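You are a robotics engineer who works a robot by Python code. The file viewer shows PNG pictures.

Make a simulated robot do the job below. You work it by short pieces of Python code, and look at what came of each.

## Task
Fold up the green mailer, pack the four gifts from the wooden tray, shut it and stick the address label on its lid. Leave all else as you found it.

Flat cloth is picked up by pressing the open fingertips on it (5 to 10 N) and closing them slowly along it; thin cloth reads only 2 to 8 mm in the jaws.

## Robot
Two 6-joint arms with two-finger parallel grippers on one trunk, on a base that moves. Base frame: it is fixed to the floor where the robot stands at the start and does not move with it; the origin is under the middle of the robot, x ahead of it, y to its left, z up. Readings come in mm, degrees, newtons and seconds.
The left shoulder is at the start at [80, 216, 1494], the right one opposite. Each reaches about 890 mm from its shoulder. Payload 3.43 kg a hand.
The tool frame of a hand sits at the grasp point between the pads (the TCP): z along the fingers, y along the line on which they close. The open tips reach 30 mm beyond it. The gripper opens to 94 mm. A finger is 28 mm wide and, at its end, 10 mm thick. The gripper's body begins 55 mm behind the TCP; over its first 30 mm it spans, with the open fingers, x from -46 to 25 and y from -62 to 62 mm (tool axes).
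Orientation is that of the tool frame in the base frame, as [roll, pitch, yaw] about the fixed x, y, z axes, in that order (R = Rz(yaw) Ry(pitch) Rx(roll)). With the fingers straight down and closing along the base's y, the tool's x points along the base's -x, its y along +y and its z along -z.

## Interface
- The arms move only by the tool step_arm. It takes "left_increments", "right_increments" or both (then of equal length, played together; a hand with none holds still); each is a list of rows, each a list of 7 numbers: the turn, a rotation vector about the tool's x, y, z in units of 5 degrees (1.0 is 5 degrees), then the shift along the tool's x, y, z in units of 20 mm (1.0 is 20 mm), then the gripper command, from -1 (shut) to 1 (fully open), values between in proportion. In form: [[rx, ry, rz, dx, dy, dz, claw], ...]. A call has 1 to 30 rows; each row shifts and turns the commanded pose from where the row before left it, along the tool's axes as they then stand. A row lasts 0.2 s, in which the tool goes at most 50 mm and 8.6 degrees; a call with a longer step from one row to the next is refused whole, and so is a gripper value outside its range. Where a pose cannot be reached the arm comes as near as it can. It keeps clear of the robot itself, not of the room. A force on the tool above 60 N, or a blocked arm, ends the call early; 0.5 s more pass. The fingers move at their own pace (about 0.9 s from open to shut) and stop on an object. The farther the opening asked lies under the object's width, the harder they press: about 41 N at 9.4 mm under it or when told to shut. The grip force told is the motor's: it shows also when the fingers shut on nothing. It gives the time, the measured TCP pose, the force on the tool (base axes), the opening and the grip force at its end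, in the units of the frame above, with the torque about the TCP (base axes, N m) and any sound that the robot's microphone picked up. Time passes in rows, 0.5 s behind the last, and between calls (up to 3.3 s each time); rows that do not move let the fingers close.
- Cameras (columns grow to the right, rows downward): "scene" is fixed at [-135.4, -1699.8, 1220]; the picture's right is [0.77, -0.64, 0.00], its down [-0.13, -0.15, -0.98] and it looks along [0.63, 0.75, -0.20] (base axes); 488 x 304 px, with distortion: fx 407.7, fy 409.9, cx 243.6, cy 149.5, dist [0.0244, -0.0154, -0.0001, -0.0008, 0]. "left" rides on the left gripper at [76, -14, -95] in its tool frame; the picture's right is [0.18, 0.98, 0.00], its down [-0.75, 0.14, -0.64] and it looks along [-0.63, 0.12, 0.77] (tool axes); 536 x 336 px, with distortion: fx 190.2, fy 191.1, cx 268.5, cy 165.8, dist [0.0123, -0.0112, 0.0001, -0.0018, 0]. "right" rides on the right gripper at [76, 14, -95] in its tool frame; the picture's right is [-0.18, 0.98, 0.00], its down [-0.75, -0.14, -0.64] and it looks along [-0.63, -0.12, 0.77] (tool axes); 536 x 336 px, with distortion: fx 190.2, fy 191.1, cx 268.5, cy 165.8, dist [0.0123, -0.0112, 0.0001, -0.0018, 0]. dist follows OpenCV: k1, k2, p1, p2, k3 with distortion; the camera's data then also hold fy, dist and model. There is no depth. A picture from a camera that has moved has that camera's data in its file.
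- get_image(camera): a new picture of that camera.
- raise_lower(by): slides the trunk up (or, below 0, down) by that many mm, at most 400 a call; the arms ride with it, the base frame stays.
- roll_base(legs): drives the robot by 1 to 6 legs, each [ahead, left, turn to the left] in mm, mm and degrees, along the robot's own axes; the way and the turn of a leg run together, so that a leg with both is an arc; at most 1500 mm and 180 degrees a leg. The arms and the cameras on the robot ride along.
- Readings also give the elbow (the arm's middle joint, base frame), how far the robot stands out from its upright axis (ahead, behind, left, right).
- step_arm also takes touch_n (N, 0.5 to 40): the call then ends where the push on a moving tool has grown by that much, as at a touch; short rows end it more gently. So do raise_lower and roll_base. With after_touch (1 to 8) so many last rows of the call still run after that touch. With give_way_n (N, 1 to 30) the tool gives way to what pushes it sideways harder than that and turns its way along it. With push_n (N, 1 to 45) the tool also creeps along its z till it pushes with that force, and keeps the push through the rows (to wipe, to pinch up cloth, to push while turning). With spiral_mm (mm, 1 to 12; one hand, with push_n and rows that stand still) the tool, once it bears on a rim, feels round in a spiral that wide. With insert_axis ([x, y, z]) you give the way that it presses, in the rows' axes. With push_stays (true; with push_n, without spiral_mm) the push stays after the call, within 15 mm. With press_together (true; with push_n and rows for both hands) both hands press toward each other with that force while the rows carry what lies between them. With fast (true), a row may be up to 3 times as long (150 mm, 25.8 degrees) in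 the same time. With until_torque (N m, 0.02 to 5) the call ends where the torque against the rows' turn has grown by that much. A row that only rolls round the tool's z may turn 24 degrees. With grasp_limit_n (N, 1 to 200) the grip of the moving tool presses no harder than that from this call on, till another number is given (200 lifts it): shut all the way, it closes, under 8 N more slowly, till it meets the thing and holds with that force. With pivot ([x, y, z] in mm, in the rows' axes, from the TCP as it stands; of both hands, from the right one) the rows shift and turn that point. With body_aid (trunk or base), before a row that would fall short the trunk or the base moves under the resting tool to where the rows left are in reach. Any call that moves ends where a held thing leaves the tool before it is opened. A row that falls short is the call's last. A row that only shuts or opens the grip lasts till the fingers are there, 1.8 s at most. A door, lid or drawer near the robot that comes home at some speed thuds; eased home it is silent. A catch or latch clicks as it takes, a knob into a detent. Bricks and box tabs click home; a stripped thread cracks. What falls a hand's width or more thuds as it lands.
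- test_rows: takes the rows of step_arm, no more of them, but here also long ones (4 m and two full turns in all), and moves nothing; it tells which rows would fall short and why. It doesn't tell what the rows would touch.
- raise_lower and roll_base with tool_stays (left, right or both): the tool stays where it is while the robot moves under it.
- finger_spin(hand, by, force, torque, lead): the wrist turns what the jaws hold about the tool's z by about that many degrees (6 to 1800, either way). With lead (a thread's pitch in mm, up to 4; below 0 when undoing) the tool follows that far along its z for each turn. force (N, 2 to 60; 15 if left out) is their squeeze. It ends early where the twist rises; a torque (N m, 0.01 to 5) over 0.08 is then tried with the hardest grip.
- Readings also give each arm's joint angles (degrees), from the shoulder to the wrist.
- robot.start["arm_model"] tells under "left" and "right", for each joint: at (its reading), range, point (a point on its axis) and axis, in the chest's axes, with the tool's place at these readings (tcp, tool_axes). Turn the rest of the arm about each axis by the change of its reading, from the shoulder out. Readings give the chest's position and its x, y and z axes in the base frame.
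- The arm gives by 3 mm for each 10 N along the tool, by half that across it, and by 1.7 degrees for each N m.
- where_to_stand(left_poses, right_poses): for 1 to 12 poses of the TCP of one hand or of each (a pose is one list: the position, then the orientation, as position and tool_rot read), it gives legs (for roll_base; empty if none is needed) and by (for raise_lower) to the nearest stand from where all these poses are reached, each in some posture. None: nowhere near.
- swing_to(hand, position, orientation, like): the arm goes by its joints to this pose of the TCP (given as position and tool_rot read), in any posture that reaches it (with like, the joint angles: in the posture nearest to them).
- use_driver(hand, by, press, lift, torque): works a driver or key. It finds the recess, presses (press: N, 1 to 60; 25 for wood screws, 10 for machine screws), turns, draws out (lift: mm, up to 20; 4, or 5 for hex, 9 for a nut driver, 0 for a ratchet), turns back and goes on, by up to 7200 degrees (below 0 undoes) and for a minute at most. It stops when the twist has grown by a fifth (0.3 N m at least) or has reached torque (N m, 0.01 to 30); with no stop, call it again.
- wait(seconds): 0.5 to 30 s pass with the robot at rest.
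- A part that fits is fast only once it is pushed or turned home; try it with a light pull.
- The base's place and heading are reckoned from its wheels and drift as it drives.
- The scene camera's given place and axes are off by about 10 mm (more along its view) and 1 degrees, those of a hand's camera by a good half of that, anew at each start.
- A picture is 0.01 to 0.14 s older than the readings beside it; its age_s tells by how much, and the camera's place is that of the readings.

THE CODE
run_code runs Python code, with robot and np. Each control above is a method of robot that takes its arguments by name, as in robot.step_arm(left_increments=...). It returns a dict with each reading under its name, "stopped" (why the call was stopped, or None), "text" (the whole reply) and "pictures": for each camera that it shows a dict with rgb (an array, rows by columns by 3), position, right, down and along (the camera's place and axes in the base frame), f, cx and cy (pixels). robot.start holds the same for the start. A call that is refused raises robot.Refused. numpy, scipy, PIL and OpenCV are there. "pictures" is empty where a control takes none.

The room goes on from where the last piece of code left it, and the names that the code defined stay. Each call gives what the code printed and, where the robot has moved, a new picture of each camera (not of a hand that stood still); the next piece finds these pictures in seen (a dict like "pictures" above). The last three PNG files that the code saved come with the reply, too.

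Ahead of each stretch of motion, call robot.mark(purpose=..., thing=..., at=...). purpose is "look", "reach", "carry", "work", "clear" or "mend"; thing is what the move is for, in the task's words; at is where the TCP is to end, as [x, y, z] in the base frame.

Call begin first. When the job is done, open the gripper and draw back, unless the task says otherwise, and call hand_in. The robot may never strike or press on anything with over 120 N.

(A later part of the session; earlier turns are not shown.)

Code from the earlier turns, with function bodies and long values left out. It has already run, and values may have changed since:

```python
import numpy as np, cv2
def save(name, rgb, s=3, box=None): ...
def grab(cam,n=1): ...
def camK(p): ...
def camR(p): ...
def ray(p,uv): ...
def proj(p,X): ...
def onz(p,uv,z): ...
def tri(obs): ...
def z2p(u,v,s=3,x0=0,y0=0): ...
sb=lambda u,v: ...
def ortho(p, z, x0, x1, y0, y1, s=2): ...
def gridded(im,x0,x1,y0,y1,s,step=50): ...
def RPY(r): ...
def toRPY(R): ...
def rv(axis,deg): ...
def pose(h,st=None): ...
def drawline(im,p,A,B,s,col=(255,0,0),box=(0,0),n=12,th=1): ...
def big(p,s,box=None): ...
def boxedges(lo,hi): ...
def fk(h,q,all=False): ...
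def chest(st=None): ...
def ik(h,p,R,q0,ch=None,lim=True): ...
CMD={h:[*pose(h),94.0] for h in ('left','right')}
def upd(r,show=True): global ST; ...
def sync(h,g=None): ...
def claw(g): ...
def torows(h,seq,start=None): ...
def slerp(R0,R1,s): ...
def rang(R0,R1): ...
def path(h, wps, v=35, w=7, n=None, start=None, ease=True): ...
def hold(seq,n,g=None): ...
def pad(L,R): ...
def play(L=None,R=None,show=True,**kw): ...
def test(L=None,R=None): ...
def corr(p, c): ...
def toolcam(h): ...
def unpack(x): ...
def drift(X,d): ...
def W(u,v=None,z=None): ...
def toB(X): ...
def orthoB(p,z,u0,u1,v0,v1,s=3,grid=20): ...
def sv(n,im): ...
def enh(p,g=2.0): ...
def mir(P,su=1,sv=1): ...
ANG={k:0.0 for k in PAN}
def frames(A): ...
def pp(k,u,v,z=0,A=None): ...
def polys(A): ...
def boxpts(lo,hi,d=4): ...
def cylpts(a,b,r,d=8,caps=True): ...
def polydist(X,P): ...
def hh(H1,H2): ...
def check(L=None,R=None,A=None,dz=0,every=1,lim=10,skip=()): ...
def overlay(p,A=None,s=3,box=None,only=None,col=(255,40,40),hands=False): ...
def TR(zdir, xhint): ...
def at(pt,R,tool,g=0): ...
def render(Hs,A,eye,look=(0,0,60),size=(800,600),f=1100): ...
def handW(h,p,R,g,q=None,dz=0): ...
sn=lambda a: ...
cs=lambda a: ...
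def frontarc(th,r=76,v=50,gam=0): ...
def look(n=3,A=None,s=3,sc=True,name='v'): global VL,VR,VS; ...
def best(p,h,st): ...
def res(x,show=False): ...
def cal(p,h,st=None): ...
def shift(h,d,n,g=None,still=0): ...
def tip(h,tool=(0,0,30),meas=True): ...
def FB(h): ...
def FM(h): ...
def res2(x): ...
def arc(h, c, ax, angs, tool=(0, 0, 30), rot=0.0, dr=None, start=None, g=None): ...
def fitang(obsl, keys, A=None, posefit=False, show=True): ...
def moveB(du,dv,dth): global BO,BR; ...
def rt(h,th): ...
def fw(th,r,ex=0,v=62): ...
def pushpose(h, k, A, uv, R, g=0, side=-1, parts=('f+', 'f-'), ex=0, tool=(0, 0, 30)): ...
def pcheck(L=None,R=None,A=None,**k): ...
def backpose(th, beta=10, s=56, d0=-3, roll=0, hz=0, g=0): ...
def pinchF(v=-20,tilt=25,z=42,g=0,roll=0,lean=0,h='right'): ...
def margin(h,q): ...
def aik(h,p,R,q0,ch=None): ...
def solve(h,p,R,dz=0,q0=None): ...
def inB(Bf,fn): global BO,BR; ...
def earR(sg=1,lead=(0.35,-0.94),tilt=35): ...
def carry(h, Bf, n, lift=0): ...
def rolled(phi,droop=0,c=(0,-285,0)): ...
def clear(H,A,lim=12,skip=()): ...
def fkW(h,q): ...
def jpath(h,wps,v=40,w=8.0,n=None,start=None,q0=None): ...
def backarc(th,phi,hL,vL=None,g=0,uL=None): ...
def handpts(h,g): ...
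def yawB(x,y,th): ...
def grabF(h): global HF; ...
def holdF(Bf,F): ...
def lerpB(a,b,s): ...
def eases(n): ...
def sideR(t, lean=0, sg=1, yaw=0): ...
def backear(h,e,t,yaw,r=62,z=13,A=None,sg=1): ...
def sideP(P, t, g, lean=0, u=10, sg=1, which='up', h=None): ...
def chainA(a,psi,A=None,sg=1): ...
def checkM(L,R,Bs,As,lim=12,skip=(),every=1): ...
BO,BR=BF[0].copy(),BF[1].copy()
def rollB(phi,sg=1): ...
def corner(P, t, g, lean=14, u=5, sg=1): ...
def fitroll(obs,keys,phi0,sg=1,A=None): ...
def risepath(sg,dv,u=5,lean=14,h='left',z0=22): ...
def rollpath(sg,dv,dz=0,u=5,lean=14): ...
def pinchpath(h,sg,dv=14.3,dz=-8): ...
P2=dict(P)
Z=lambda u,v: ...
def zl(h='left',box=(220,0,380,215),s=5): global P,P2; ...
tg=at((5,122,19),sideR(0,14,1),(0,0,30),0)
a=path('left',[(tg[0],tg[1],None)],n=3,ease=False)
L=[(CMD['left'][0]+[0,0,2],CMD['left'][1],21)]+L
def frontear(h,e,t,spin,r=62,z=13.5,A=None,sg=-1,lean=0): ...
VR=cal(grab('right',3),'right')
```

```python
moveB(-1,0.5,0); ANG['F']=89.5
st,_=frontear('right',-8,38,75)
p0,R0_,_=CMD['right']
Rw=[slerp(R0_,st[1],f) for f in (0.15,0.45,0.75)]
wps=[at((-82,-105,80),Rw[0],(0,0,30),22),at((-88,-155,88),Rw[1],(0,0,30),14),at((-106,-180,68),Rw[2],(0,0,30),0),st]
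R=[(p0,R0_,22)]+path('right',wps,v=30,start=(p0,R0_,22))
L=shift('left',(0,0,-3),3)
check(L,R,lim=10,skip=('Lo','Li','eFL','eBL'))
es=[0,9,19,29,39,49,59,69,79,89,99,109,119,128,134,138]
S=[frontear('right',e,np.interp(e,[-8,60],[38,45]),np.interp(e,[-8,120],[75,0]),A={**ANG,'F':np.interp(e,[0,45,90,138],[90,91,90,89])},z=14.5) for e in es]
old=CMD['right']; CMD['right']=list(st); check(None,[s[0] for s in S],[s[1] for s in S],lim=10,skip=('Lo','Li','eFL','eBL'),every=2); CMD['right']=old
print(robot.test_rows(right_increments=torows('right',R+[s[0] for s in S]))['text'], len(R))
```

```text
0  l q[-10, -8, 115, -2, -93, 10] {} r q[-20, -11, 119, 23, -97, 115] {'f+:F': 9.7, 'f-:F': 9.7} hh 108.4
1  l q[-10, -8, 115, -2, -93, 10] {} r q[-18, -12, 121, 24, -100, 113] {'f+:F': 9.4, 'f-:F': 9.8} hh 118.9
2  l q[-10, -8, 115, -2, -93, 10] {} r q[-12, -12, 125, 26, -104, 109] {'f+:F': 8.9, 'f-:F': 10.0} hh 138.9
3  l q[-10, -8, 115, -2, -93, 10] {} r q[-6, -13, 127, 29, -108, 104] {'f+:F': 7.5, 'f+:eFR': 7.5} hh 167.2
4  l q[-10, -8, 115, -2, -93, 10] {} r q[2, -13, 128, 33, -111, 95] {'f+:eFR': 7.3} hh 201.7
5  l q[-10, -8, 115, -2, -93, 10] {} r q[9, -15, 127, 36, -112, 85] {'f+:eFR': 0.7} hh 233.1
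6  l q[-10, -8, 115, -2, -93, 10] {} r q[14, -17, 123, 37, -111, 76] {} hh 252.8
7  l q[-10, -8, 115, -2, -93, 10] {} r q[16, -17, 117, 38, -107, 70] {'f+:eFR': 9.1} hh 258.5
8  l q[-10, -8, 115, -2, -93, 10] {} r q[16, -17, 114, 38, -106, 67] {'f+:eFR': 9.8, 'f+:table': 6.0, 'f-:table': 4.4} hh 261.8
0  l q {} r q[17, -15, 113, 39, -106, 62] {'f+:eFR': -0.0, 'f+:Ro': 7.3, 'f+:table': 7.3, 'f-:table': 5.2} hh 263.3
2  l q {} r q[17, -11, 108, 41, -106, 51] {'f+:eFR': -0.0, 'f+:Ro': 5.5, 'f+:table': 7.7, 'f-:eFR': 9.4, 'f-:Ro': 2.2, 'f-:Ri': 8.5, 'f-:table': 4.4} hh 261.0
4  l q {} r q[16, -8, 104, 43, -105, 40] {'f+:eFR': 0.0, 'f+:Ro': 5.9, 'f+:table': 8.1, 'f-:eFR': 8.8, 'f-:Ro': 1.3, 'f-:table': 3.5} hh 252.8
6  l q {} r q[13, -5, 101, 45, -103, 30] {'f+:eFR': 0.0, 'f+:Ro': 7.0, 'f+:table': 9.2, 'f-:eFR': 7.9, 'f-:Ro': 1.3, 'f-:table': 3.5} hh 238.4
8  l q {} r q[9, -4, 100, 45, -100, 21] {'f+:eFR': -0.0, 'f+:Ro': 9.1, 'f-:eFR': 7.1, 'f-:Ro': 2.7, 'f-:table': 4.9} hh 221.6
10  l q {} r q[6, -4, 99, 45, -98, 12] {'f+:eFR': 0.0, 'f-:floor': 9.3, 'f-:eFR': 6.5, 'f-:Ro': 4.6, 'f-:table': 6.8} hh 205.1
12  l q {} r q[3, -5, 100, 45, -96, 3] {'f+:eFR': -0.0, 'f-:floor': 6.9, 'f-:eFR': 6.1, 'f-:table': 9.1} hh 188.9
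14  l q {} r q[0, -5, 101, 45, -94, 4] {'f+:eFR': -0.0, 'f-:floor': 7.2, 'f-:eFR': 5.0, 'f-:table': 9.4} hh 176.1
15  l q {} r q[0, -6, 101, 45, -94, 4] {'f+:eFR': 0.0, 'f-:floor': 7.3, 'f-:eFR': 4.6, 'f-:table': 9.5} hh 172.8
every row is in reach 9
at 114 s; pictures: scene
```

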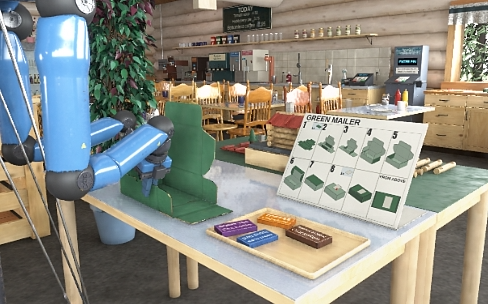

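```python
st,_=frontear('right',-8,38,75,z=17.5)
wps=[at((-82,-100,84),Rw[0],(0,0,30),22),at((-90,-150,95),Rw[1],(0,0,30),12),at((-110,-180,78),Rw[2],(0,0,30),0),st]
R=[(p0,R0_,22)]+path('right',wps,v=28,start=(p0,R0_,22))
check(L,R,lim=10,skip=('Lo','Li','eFL','eBL'))
robot.mark(purpose='reach',thing='right front ear of the green mailer',at=[float(x) for x in R[-1][0]])
r=play(L,R)
print(tip('right'),tip('right',meas=False),FB('left'),FB('right'))
look()
```

```text
0  l q[-10, -8, 115, -2, -93, 10] {} r q[-20, -11, 119, 23, -97, 115] {'f+:F': 9.7, 'f-:F': 9.7} hh 108.4
1  l q[-10, -8, 115, -2, -93, 10] {} r q[-18, -11, 121, 24, -100, 114] {'f+:F': 9.5, 'f-:F': 9.8} hh 116.9
2  l q[-10, -8, 115, -2, -93, 10] {} r q[-14, -12, 125, 26, -104, 111] {'f+:F': 9.0, 'f-:F': 10.0} hh 132.8
3  l q[-10, -8, 115, -2, -93, 10] {} r q[-9, -12, 128, 29, -108, 106] {'f+:F': 8.2, 'f+:eFR': 9.1} hh 155.6
4  l q[-10, -8, 115, -2, -93, 10] {} r q[-2, -13, 129, 32, -111, 99] {} hh 186.9
5  l q[-10, -8, 115, -2, -93, 10] {} r q[5, -14, 129, 35, -113, 91] {} hh 217.1
6  l q[-10, -8, 115, -2, -93, 10] {} r q[12, -16, 128, 37, -114, 82] {} hh 245.7
7  l q[-10, -8, 115, -2, -93, 10] {} r q[15, -17, 123, 38, -111, 75] {} hh 253.7
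8  l q[-10, -8, 115, -2, -93, 10] {} r q[16, -17, 118, 38, -108, 70] {} hh 258.2
9  l q[-10, -8, 115, -2, -93, 10] {} r q[16, -17, 115, 38, -106, 67] {'f+:eFR': 9.8, 'f-:table': 8.4} hh 261.4
t 116.0 stopped: None | left joints allow a turn about the tool's z of: [180.0, -160.0] / right joints allow a turn about the tool's z of: [100.0, -240.0] | chest z 1352.9
  left [484.0, -378.5, 846.9] [180.0, 14.4, -176.9] F [-0.6, 0.0, 2.8] T [0.0, -0.24, -0.05] open 12.9 40.7 q [-10.1, -8.3, 0.0, 115.0, -2.6, -92.5, 9.6]
  right [393.6, -705.6, 842.1] [168.6, -36.7, 111.7] F [0.3, 0.0, -0.3] T [-0.02, -0.03, -0.01] open 0.1 32.1 q [16.2, -17.4, 0.0, 115.3, 38.2, -106.1, 67.3]
    left meas-cmd [-2.7  2.3  0.7] 0.41
    right meas-cmd [-2.8  1.5  0.1] 0.22
[-111.28 -179.47   17.42] [-108.59 -181.18   17.26] [-0.6   0.03  2.8 ] [ 0.3  -0.02 -0.3 ]
at 116 s; pictures: scene, right, vl.png, vr.png, vs.png
```

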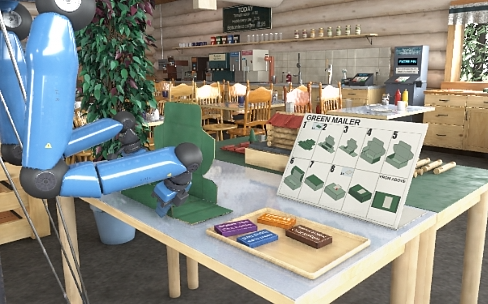

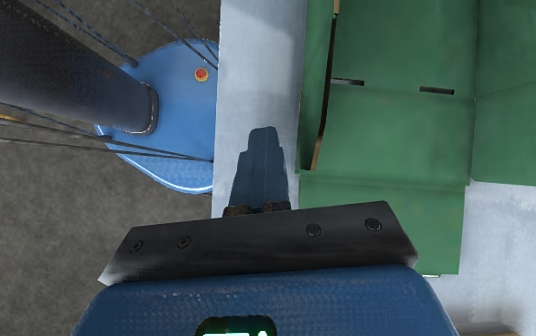

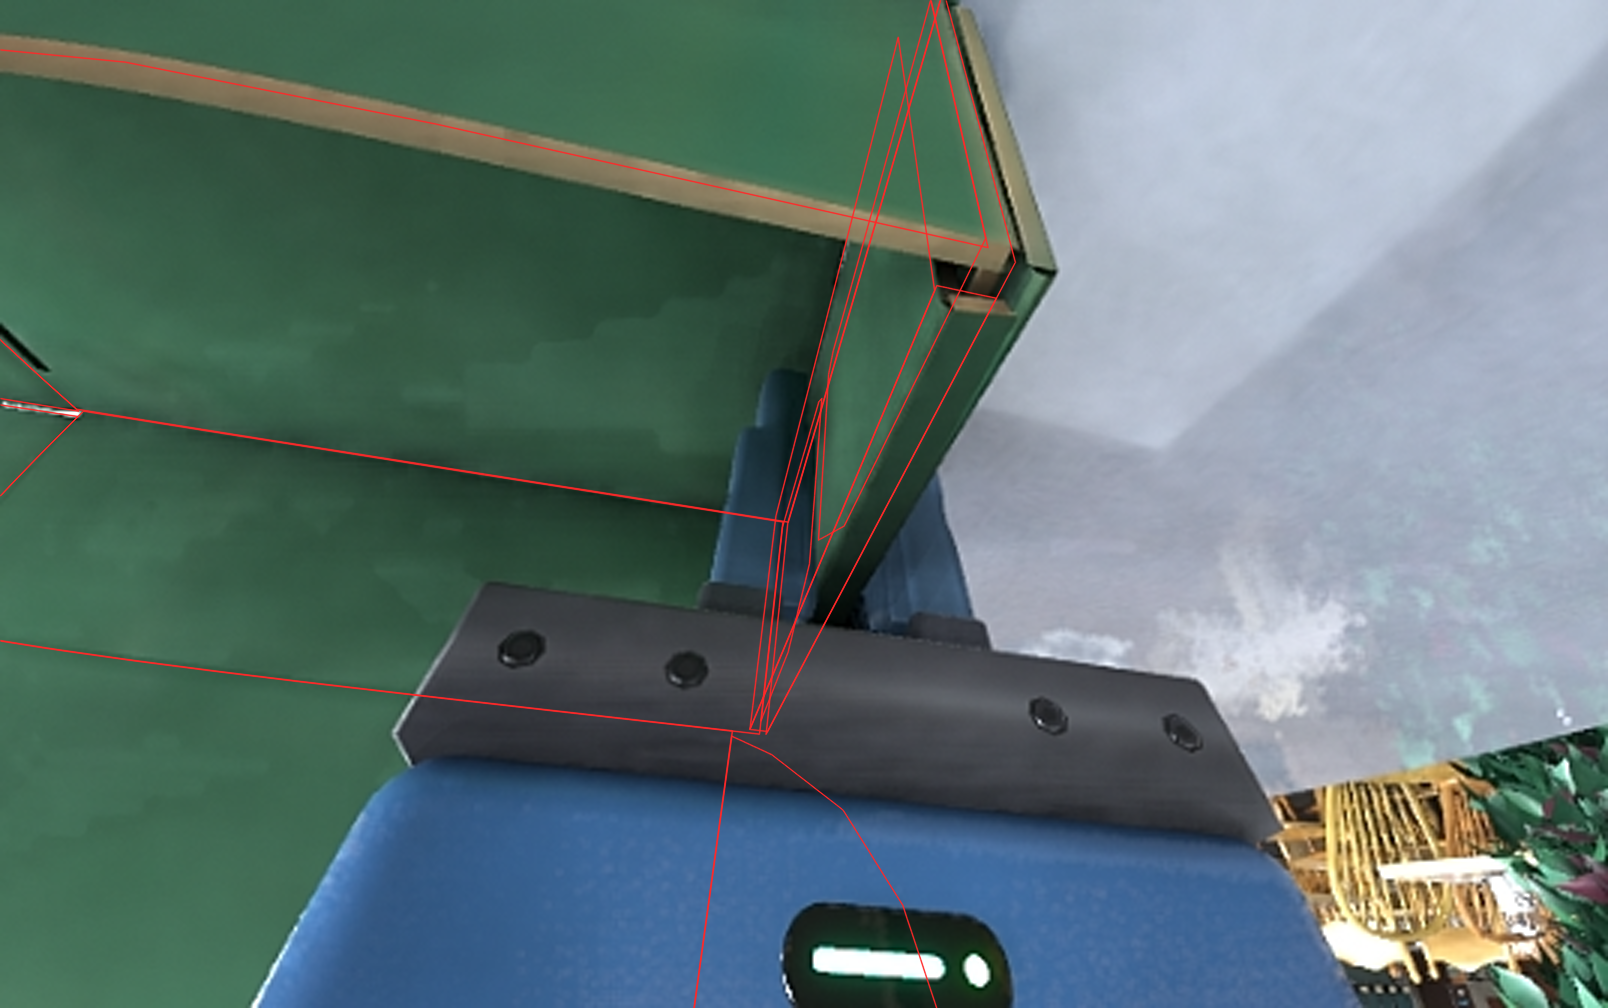

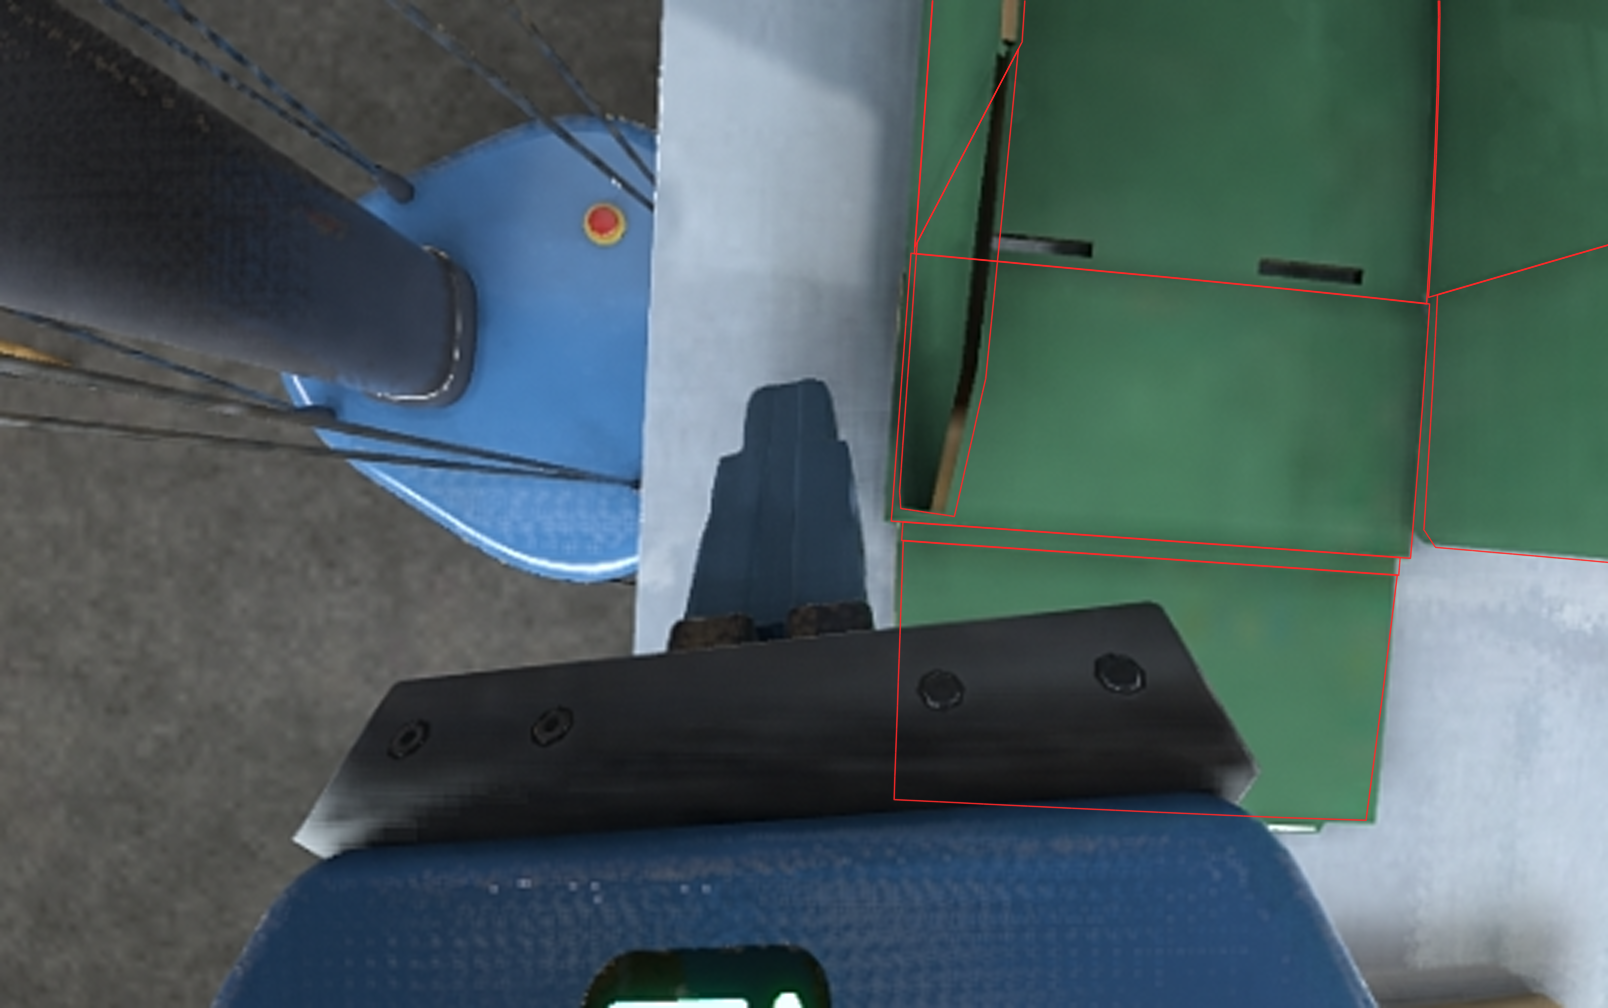

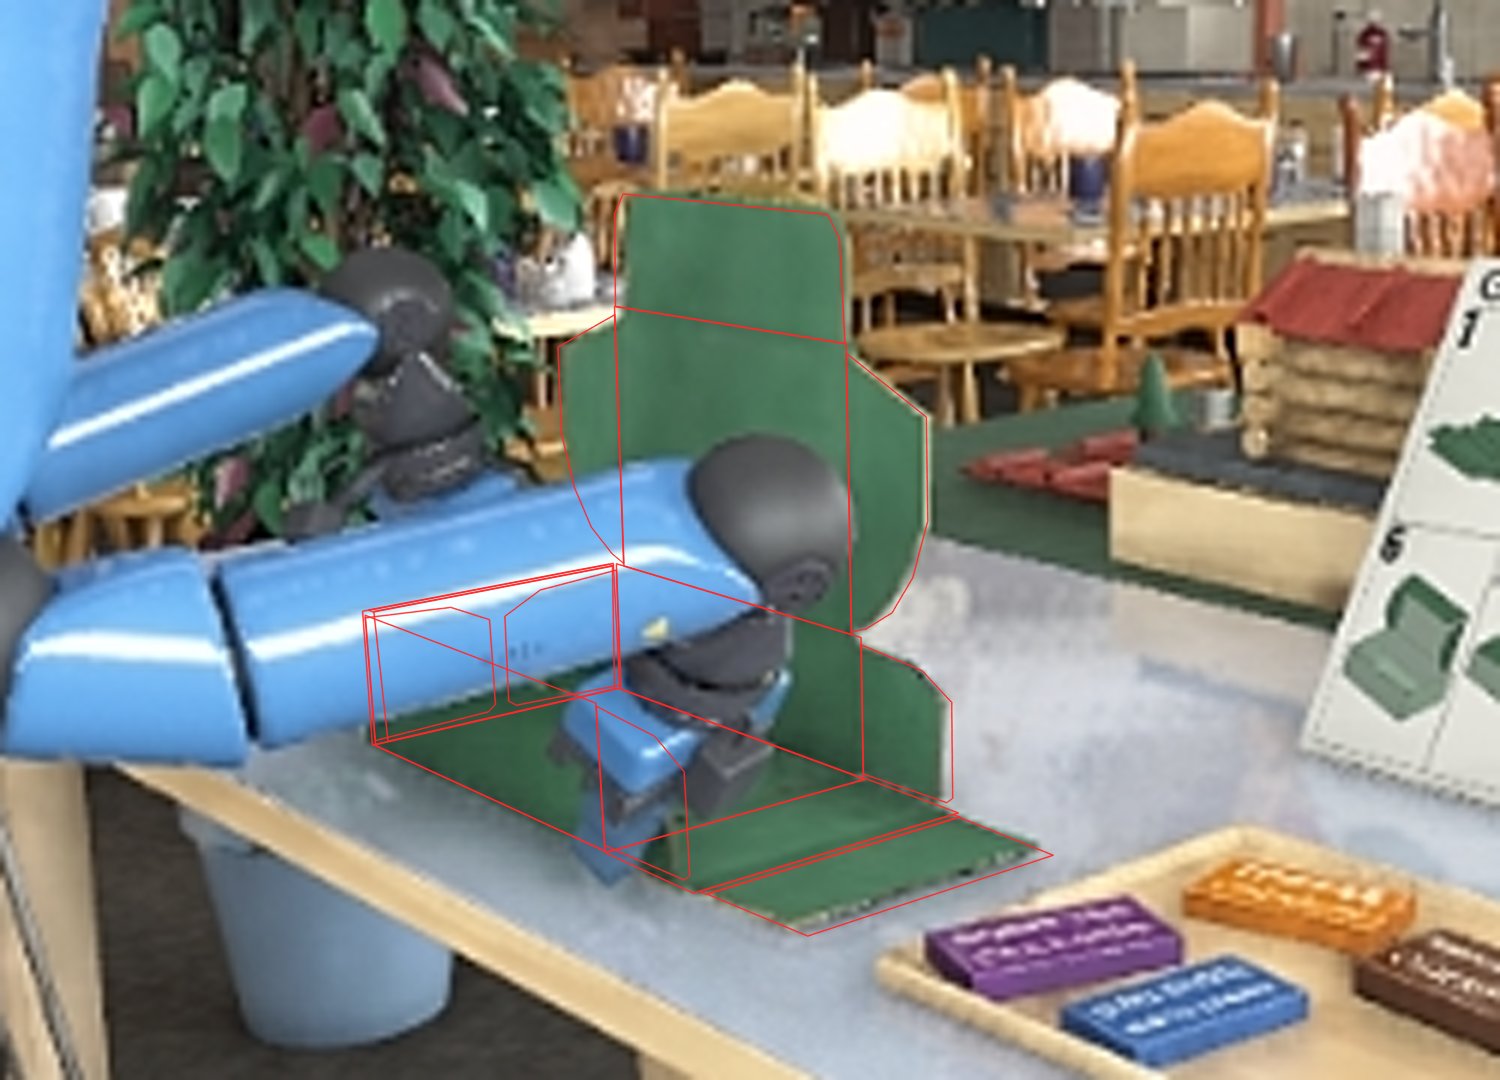

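```python
es=[0,9,19,29,39,49,59,69,79,89,99,109,119,128,134,138]
S=[frontear('right',e,np.interp(e,[-8,60],[38,45]),np.interp(e,[-8,120],[75,0]),A={**ANG,'F':np.interp(e,[0,45,90,138],[89,90,90,89])},z=np.interp(e,[0,60,110],[17.5,17,14])) for e in es]
R=[s[0] for s in S]
robot.mark(purpose='work',thing='right front ear of the green mailer',at=[float(x) for x in R[-1][0]])
r=play(None,R,touch_n=9)
print(tip('right'),tip('right',meas=False),FB('left'),FB('right'))
look(A=S[-1][1],sc=False)
```

```text
t 123.1 stopped: None | right joints allow a turn about the tool's z of: [160.0, -170.0] | chest z 1352.8
  left [484.1, -378.0, 846.9] [179.8, 14.4, -177.0] F [-1.2, 1.0, 3.4] T [0.06, -0.36, -0.07] open 12.9 41.1 q [-10.0, -8.3, 0.0, 115.0, -2.7, -92.6, 9.5]
  right [471.6, -611.9, 838.0] [135.2, -0.1, -177.4] F [-0.5, -0.7, 1.3] T [0.01, 0.0, 0.03] open 0.1 31.6 q [-0.6, -6.2, 0.0, 101.9, 44.9, -93.5, 5.0]
    right meas-cmd [-1.2 -0.2  0.8] 0.46
[-28.35 -87.39  15.61] [-27.27 -87.23  14.93] [-1.15  1.06  3.4 ] [-0.54 -0.67  1.3 ]
at 123 s; pictures: scene, right, vl.png, vr.png
```

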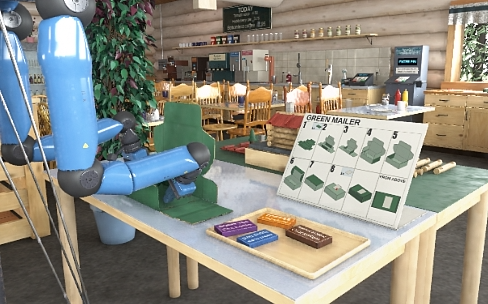

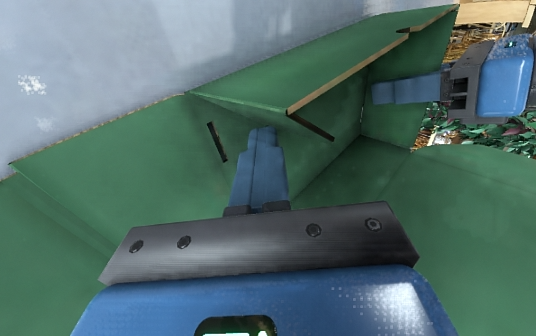

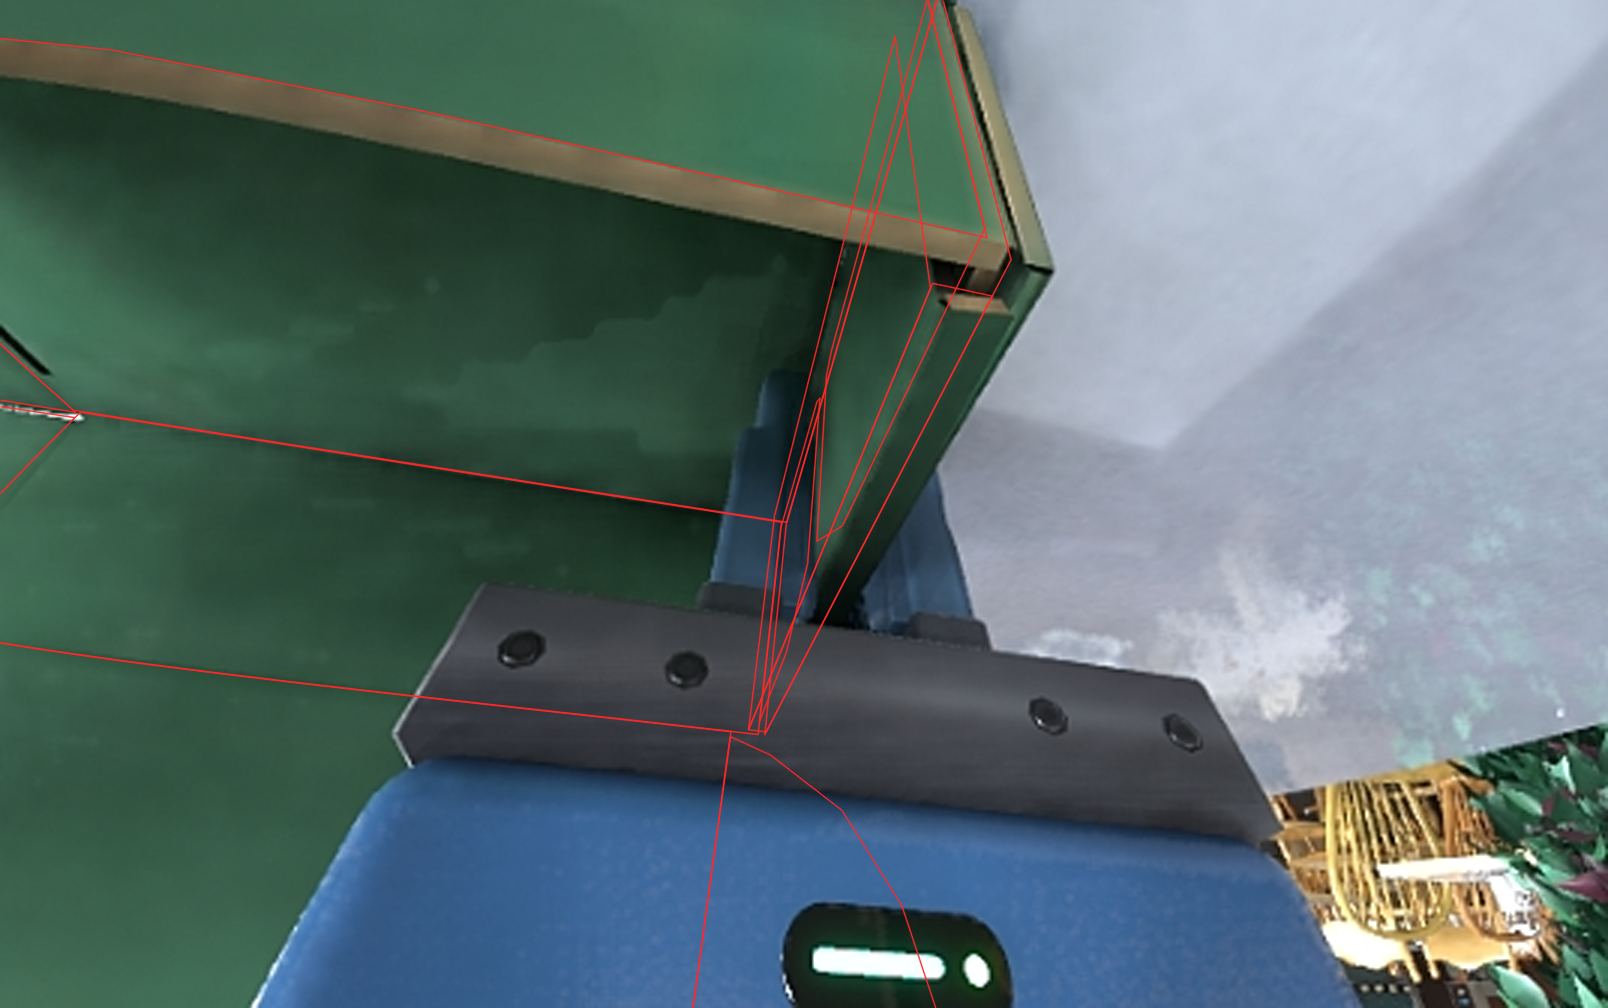

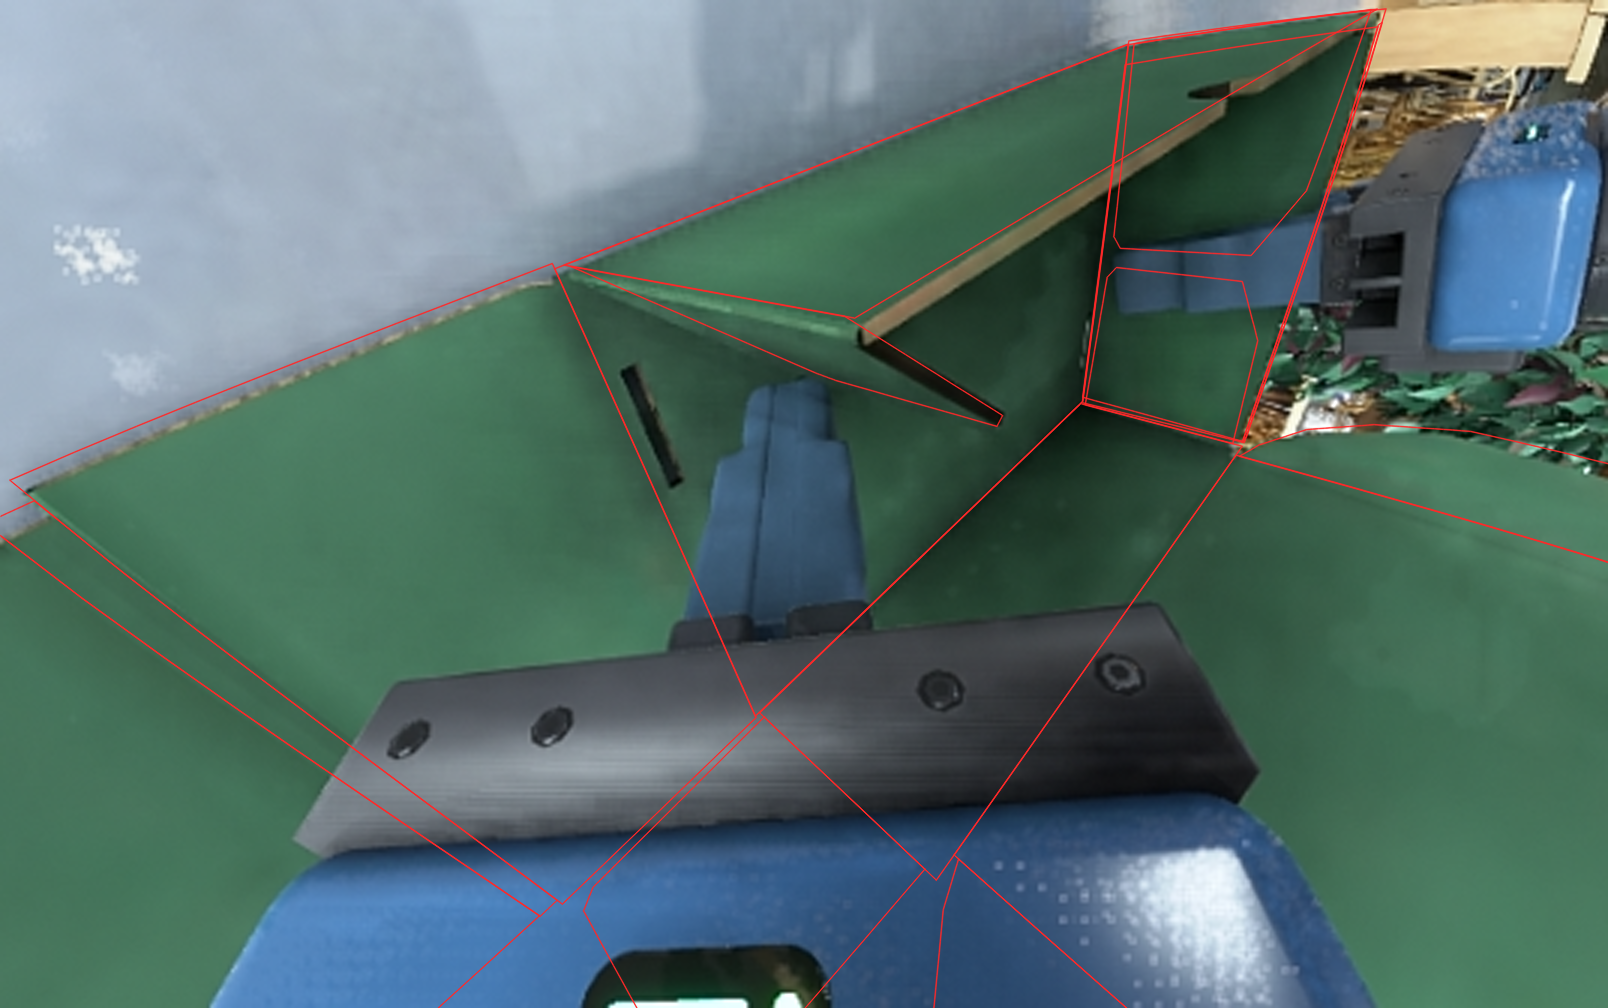

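```python
ANG['eFR']=90
st=backear('right',-9,45,0,z=15,sg=-1)[0]
Q=sideR(45,0,-1)
R=path('right',[at((-16,-135,24),Q,(0,0,30),0),at((35,-205,28),Q,(0,0,30),0),at((68,-224,26),Q,(0,0,30),0),at((100,-222,24),Q,(0,0,30),0),at((113,-203,19),Q,(0,0,30),0),st],v=27)
check(None,R,lim=12,skip=('Lo','Li','eFL','eBL'))
t=robot.test_rows(right_increments=torows('right',R))['text']; print(t)
if t.startswith('every'):
    robot.mark(purpose='reach',thing='right back ear of the green mailer',at=[float(x) for x in R[-1][0]])
    r=play(None,R)
    print(tip('right'),tip('right',meas=False),FB('left'),FB('right'))
    look()
```

```text
0  r q[2, -5, 101, 45, -95, 3] {'f+:eFR': -0.9, 'f-:floor': 9.1, 'f-:eFR': -1.1, 'f-:table': 11.3} hh 182.0
1  r q[6, -4, 101, 45, -99, 1] {'f+:eFR': -0.4, 'f-:eFR': -0.0} hh 203.3
2  r q[9, -2, 99, 45, -102, -2] {} hh 224.3
3  r q[12, 1, 96, 45, -103, -4] {} hh 244.6
4  r q[15, 4, 93, 45, -105, -6] {} hh 265.0
5  r q[17, 7, 89, 45, -106, -8] {} hh 284.7
6  r q[18, 11, 83, 44, -106, -9] {} hh 299.1
7  r q[17, 15, 78, 44, -104, -10] {} hh 307.1
8  r q[16, 19, 72, 44, -101, -10] {'f+:eBR': 11.8} hh 305.3
9  r q[13, 19, 71, 44, -99, -9] {'f-:table': 11.0} hh 288.2
10  l q {'f+:floor': 11.5, 'f-:floor': 11.5} r q[11, 18, 72, 44, -98, -8] {'f+:eBR': 11.7, 'f-:table': 8.5} hh 277.1
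every row is in reach
t 125.6 stopped: None | right joints allow a turn about the tool's z of: [180.0, -160.0] | chest z 1352.8
  left [484.1, -378.6, 846.9] [179.8, 14.3, -176.9] F [-1.9, 0.6, 3.6] T [0.0, -0.27, -0.03] open 12.9 40.8 q [-10.1, -8.2, 0.0, 115.0, -2.6, -92.6, 9.6]
  right [612.6, -697.5, 837.1] [135.0, 0.0, -177.0] F [0.0, 0.5, -0.5] T [0.01, 0.0, -0.02] open 0.1 31.7 q [11.1, 18.0, 0.0, 71.9, 44.4, -97.8, -7.8]
    right meas-cmd [-0.9  0.7  0.3] 0.0
[ 107.86 -180.18   14.79] [ 108.73 -180.92   14.52] [-1.87  0.7   3.6 ] [ 0.03  0.5  -0.5 ]
at 126 s; pictures: scene, right, vl.png, vr.png, vs.png
```

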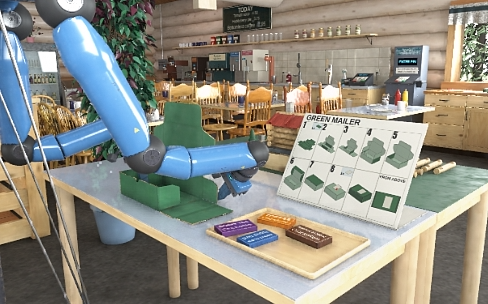

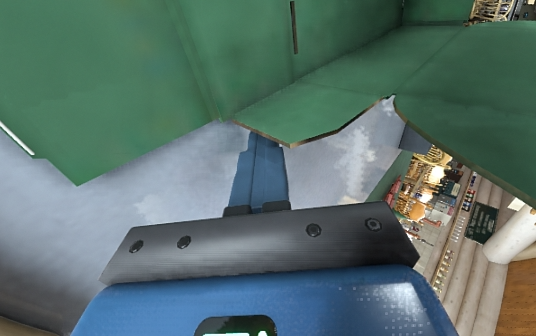

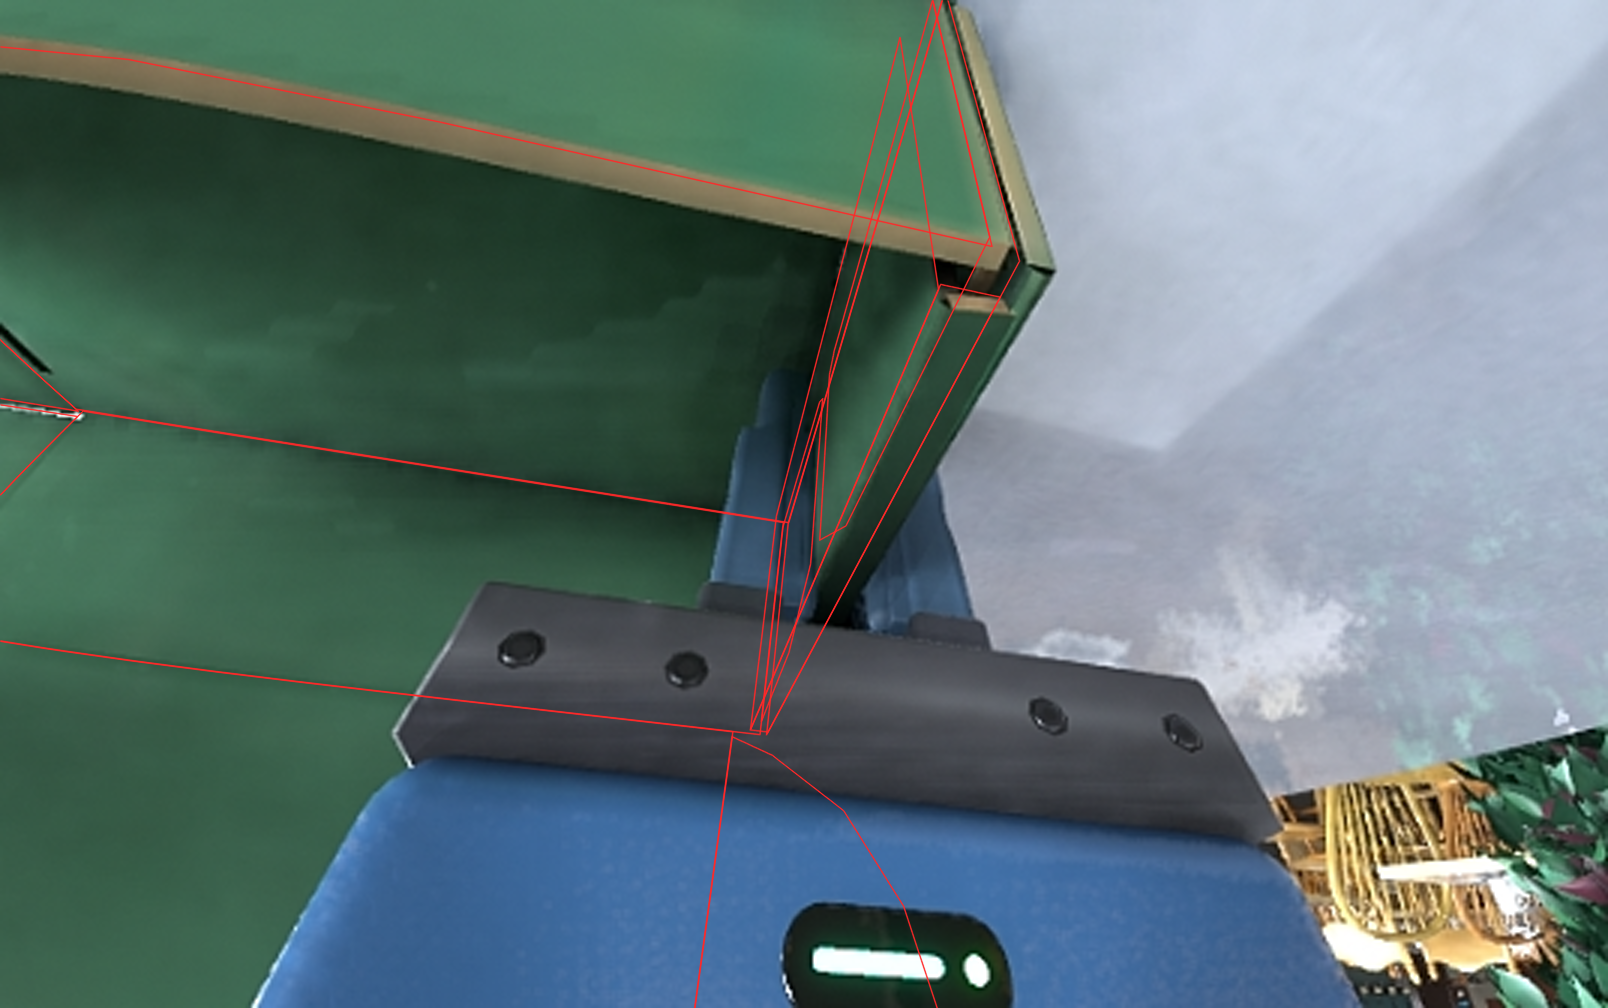

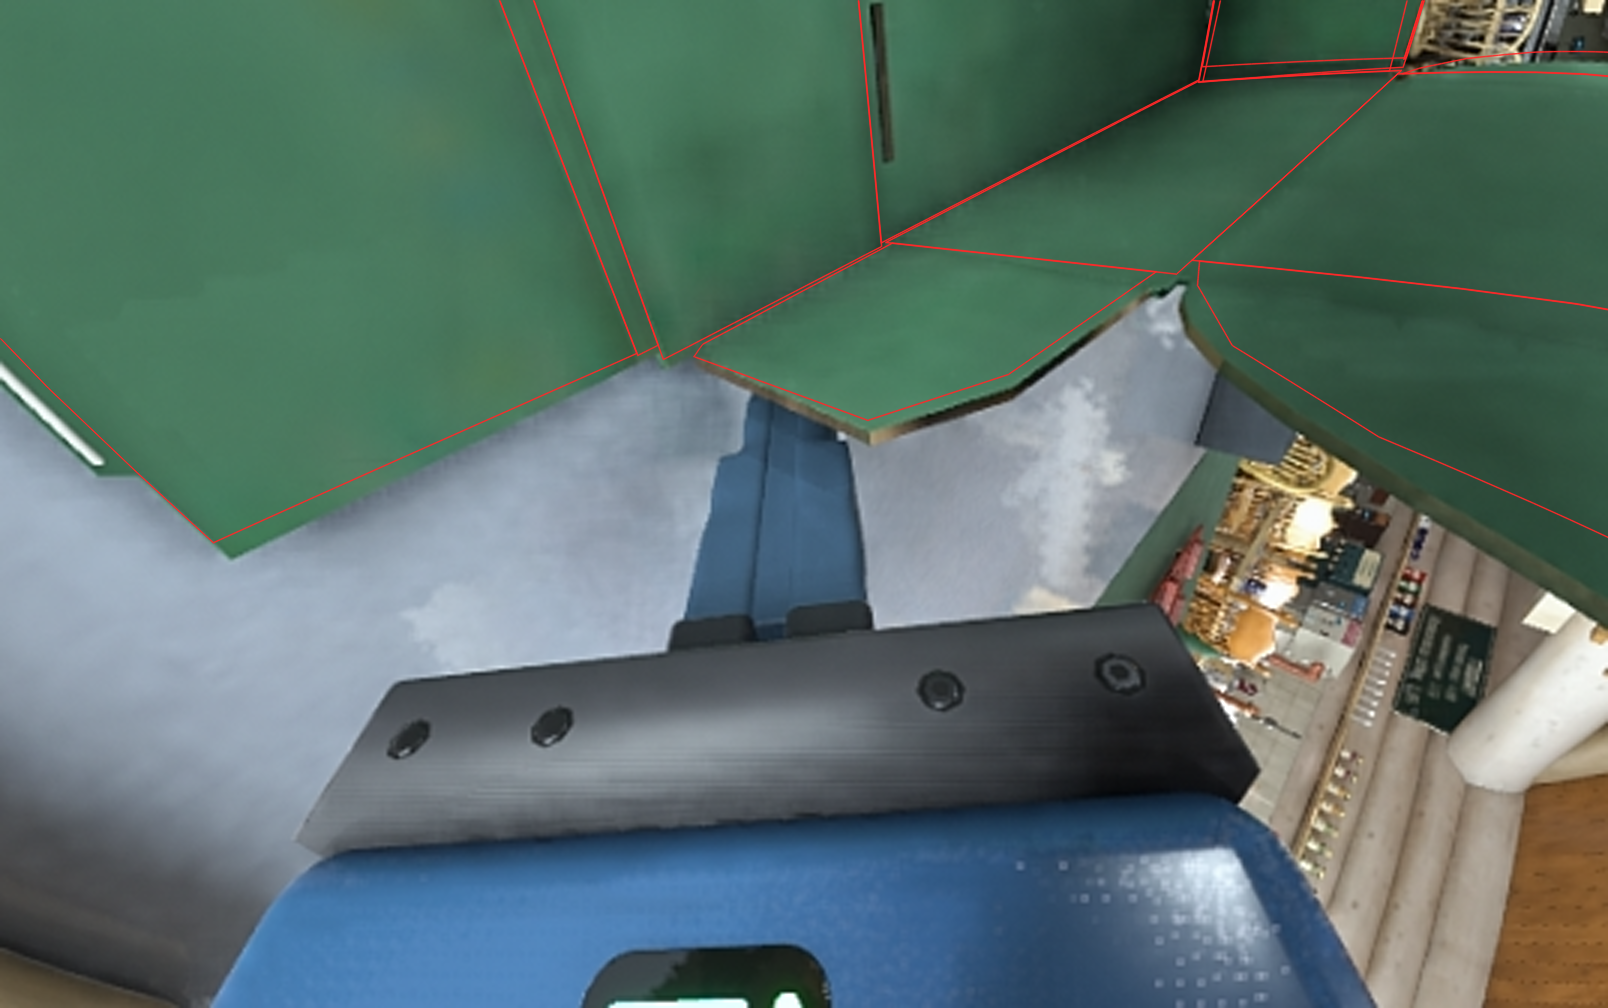

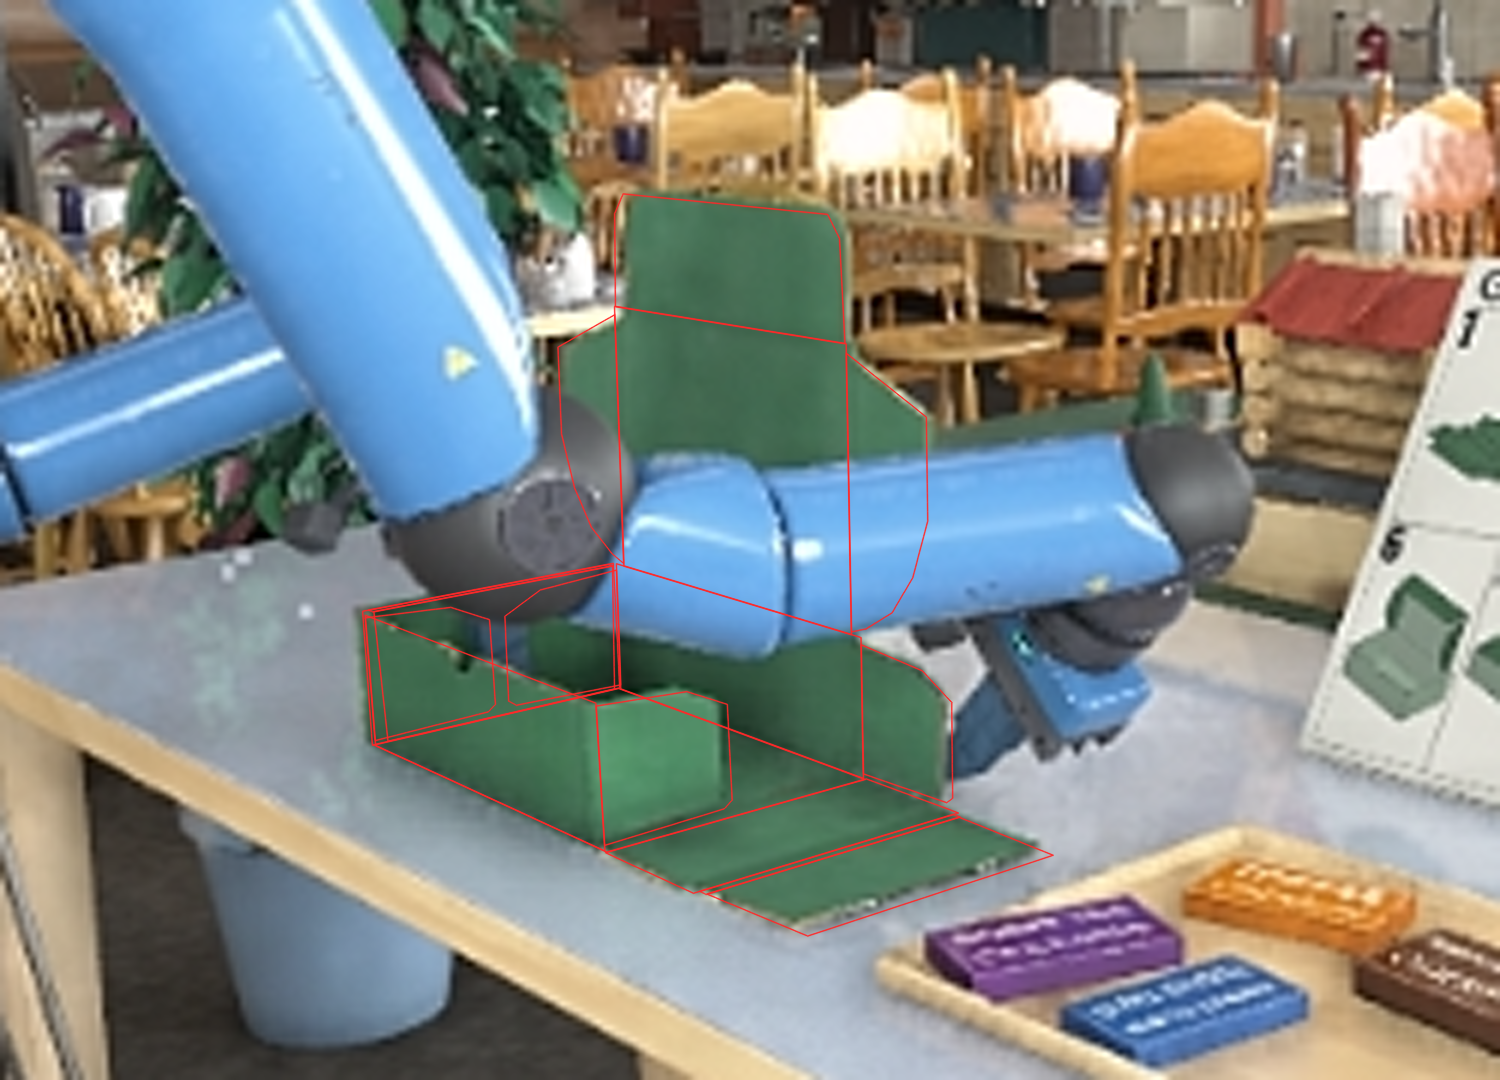

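```python
ob=[(VR,'Ro',(81.5,-203),z2p(665,366)),(VR,'Ri',(74.5,-285),z2p(231,558)),(VR,'eBR',(139.5,-199),z2p(873,438)),(VR,'eBR',(151.5,-175),z2p(1013,395)),(VR,'eBR',(88,-199),z2p(700,361)),(VR,'B',(159.5,-122.5),z2p(1163,289)),(VR,'floor',(60,-119.3),z2p(888,161))]
x=fitang(ob,['B','Ro'],posefit=True)
Rz=rv((0,0,1),x[-1]); d=Rz@np.array([81,-160,0])+[x[-3],x[-2],0]-np.array([81,-160,0]); print('shift at the ear',d.round(1))
moveB(float(np.clip(d[0],-3,3)),float(np.clip(d[1],-3,3)),0); ANG['B']=88
es=[0,9,19,29,39,49,59,69,79,89,99,109,119,128,134,138.5]
S=[backear('right',e,45,np.interp(e,[45,70,90,115,138],[0,3,7,12,15]),A={**ANG,'B':np.interp(e,[0,45,90,138],[88,89,89,88])},z=14.5,sg=-1) for e in es]
R=[s[0] for s in S]
check(None,R,[s[1] for s in S],lim=8,every=2,skip=('Lo','Li','eFL','eBL'))
t=robot.test_rows(right_increments=torows('right',R))['text']; print(t)
```

```text
{'B': 86.6, 'Ro': 0.4} pose [-1.13 -0.61  0.82] rms 1.08 [ 1.2 -0.2  0.2 -0.4 -0.4  0.1 -1.6 -0.4 -0.6  0.7  3.2  0.5 -0.5 -0.3]
shift at the ear [1.1 0.6 0. ]
0  l q {} r q[12, 16, 74, 44, -99, -8] {'f+:eBR': 0.0, 'f-:eBR': 0.7, 'f-:Ro': 6.1, 'f-:table': 8.0} hh 277.2
2  l q {} r q[13, 13, 79, 45, -100, -8] {'f+:eBR': 0.0, 'f-:eBR': 2.5, 'f-:Ro': 6.4} hh 274.1
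4  l q {} r q[13, 9, 84, 45, -101, -7] {'f+:eBR': -0.0, 'f-:eBR': 4.6, 'f-:Ro': 6.8} hh 265.2
6  l q {} r q[11, 5, 90, 45, -100, -4] {'f+:eBR': -0.0, 'f-:eBR': 6.0, 'f-:Ro': 7.1} hh 249.7
8  l q {} r q[9, 1, 94, 45, -96, 1] {'f+:eBR': 0.0, 'f-:eBR': 6.8, 'f-:Ro': 7.3} hh 228.0
10  l q {} r q[5, -2, 98, 45, -91, 7] {'f+:eFR': 7.4, 'f+:eBR': -0.0, 'f-:floor': 7.7, 'f-:eFR': 7.3, 'f-:eBR': 7.0, 'f-:Ro': 7.6} hh 203.5
12  l q {} r q[1, -4, 99, 44, -86, 12] {'f+:eFR': 6.0, 'f+:eBR': -0.0, 'f-:eFR': 5.7, 'f-:eBR': 6.7} hh 186.3
14  l q {} r q[-1, -4, 99, 43, -83, 15] {'f+:eFR': 7.3, 'f+:eBR': -0.0, 'f-:eFR': 7.2, 'f-:eBR': 6.0} hh 174.7
15  l q {} r q[-2, -3, 99, 43, -82, 16] {'f+:eBR': -0.0, 'f-:eBR': 5.7} hh 171.5
every row is in reach
at 126 s; pictures: scene
```

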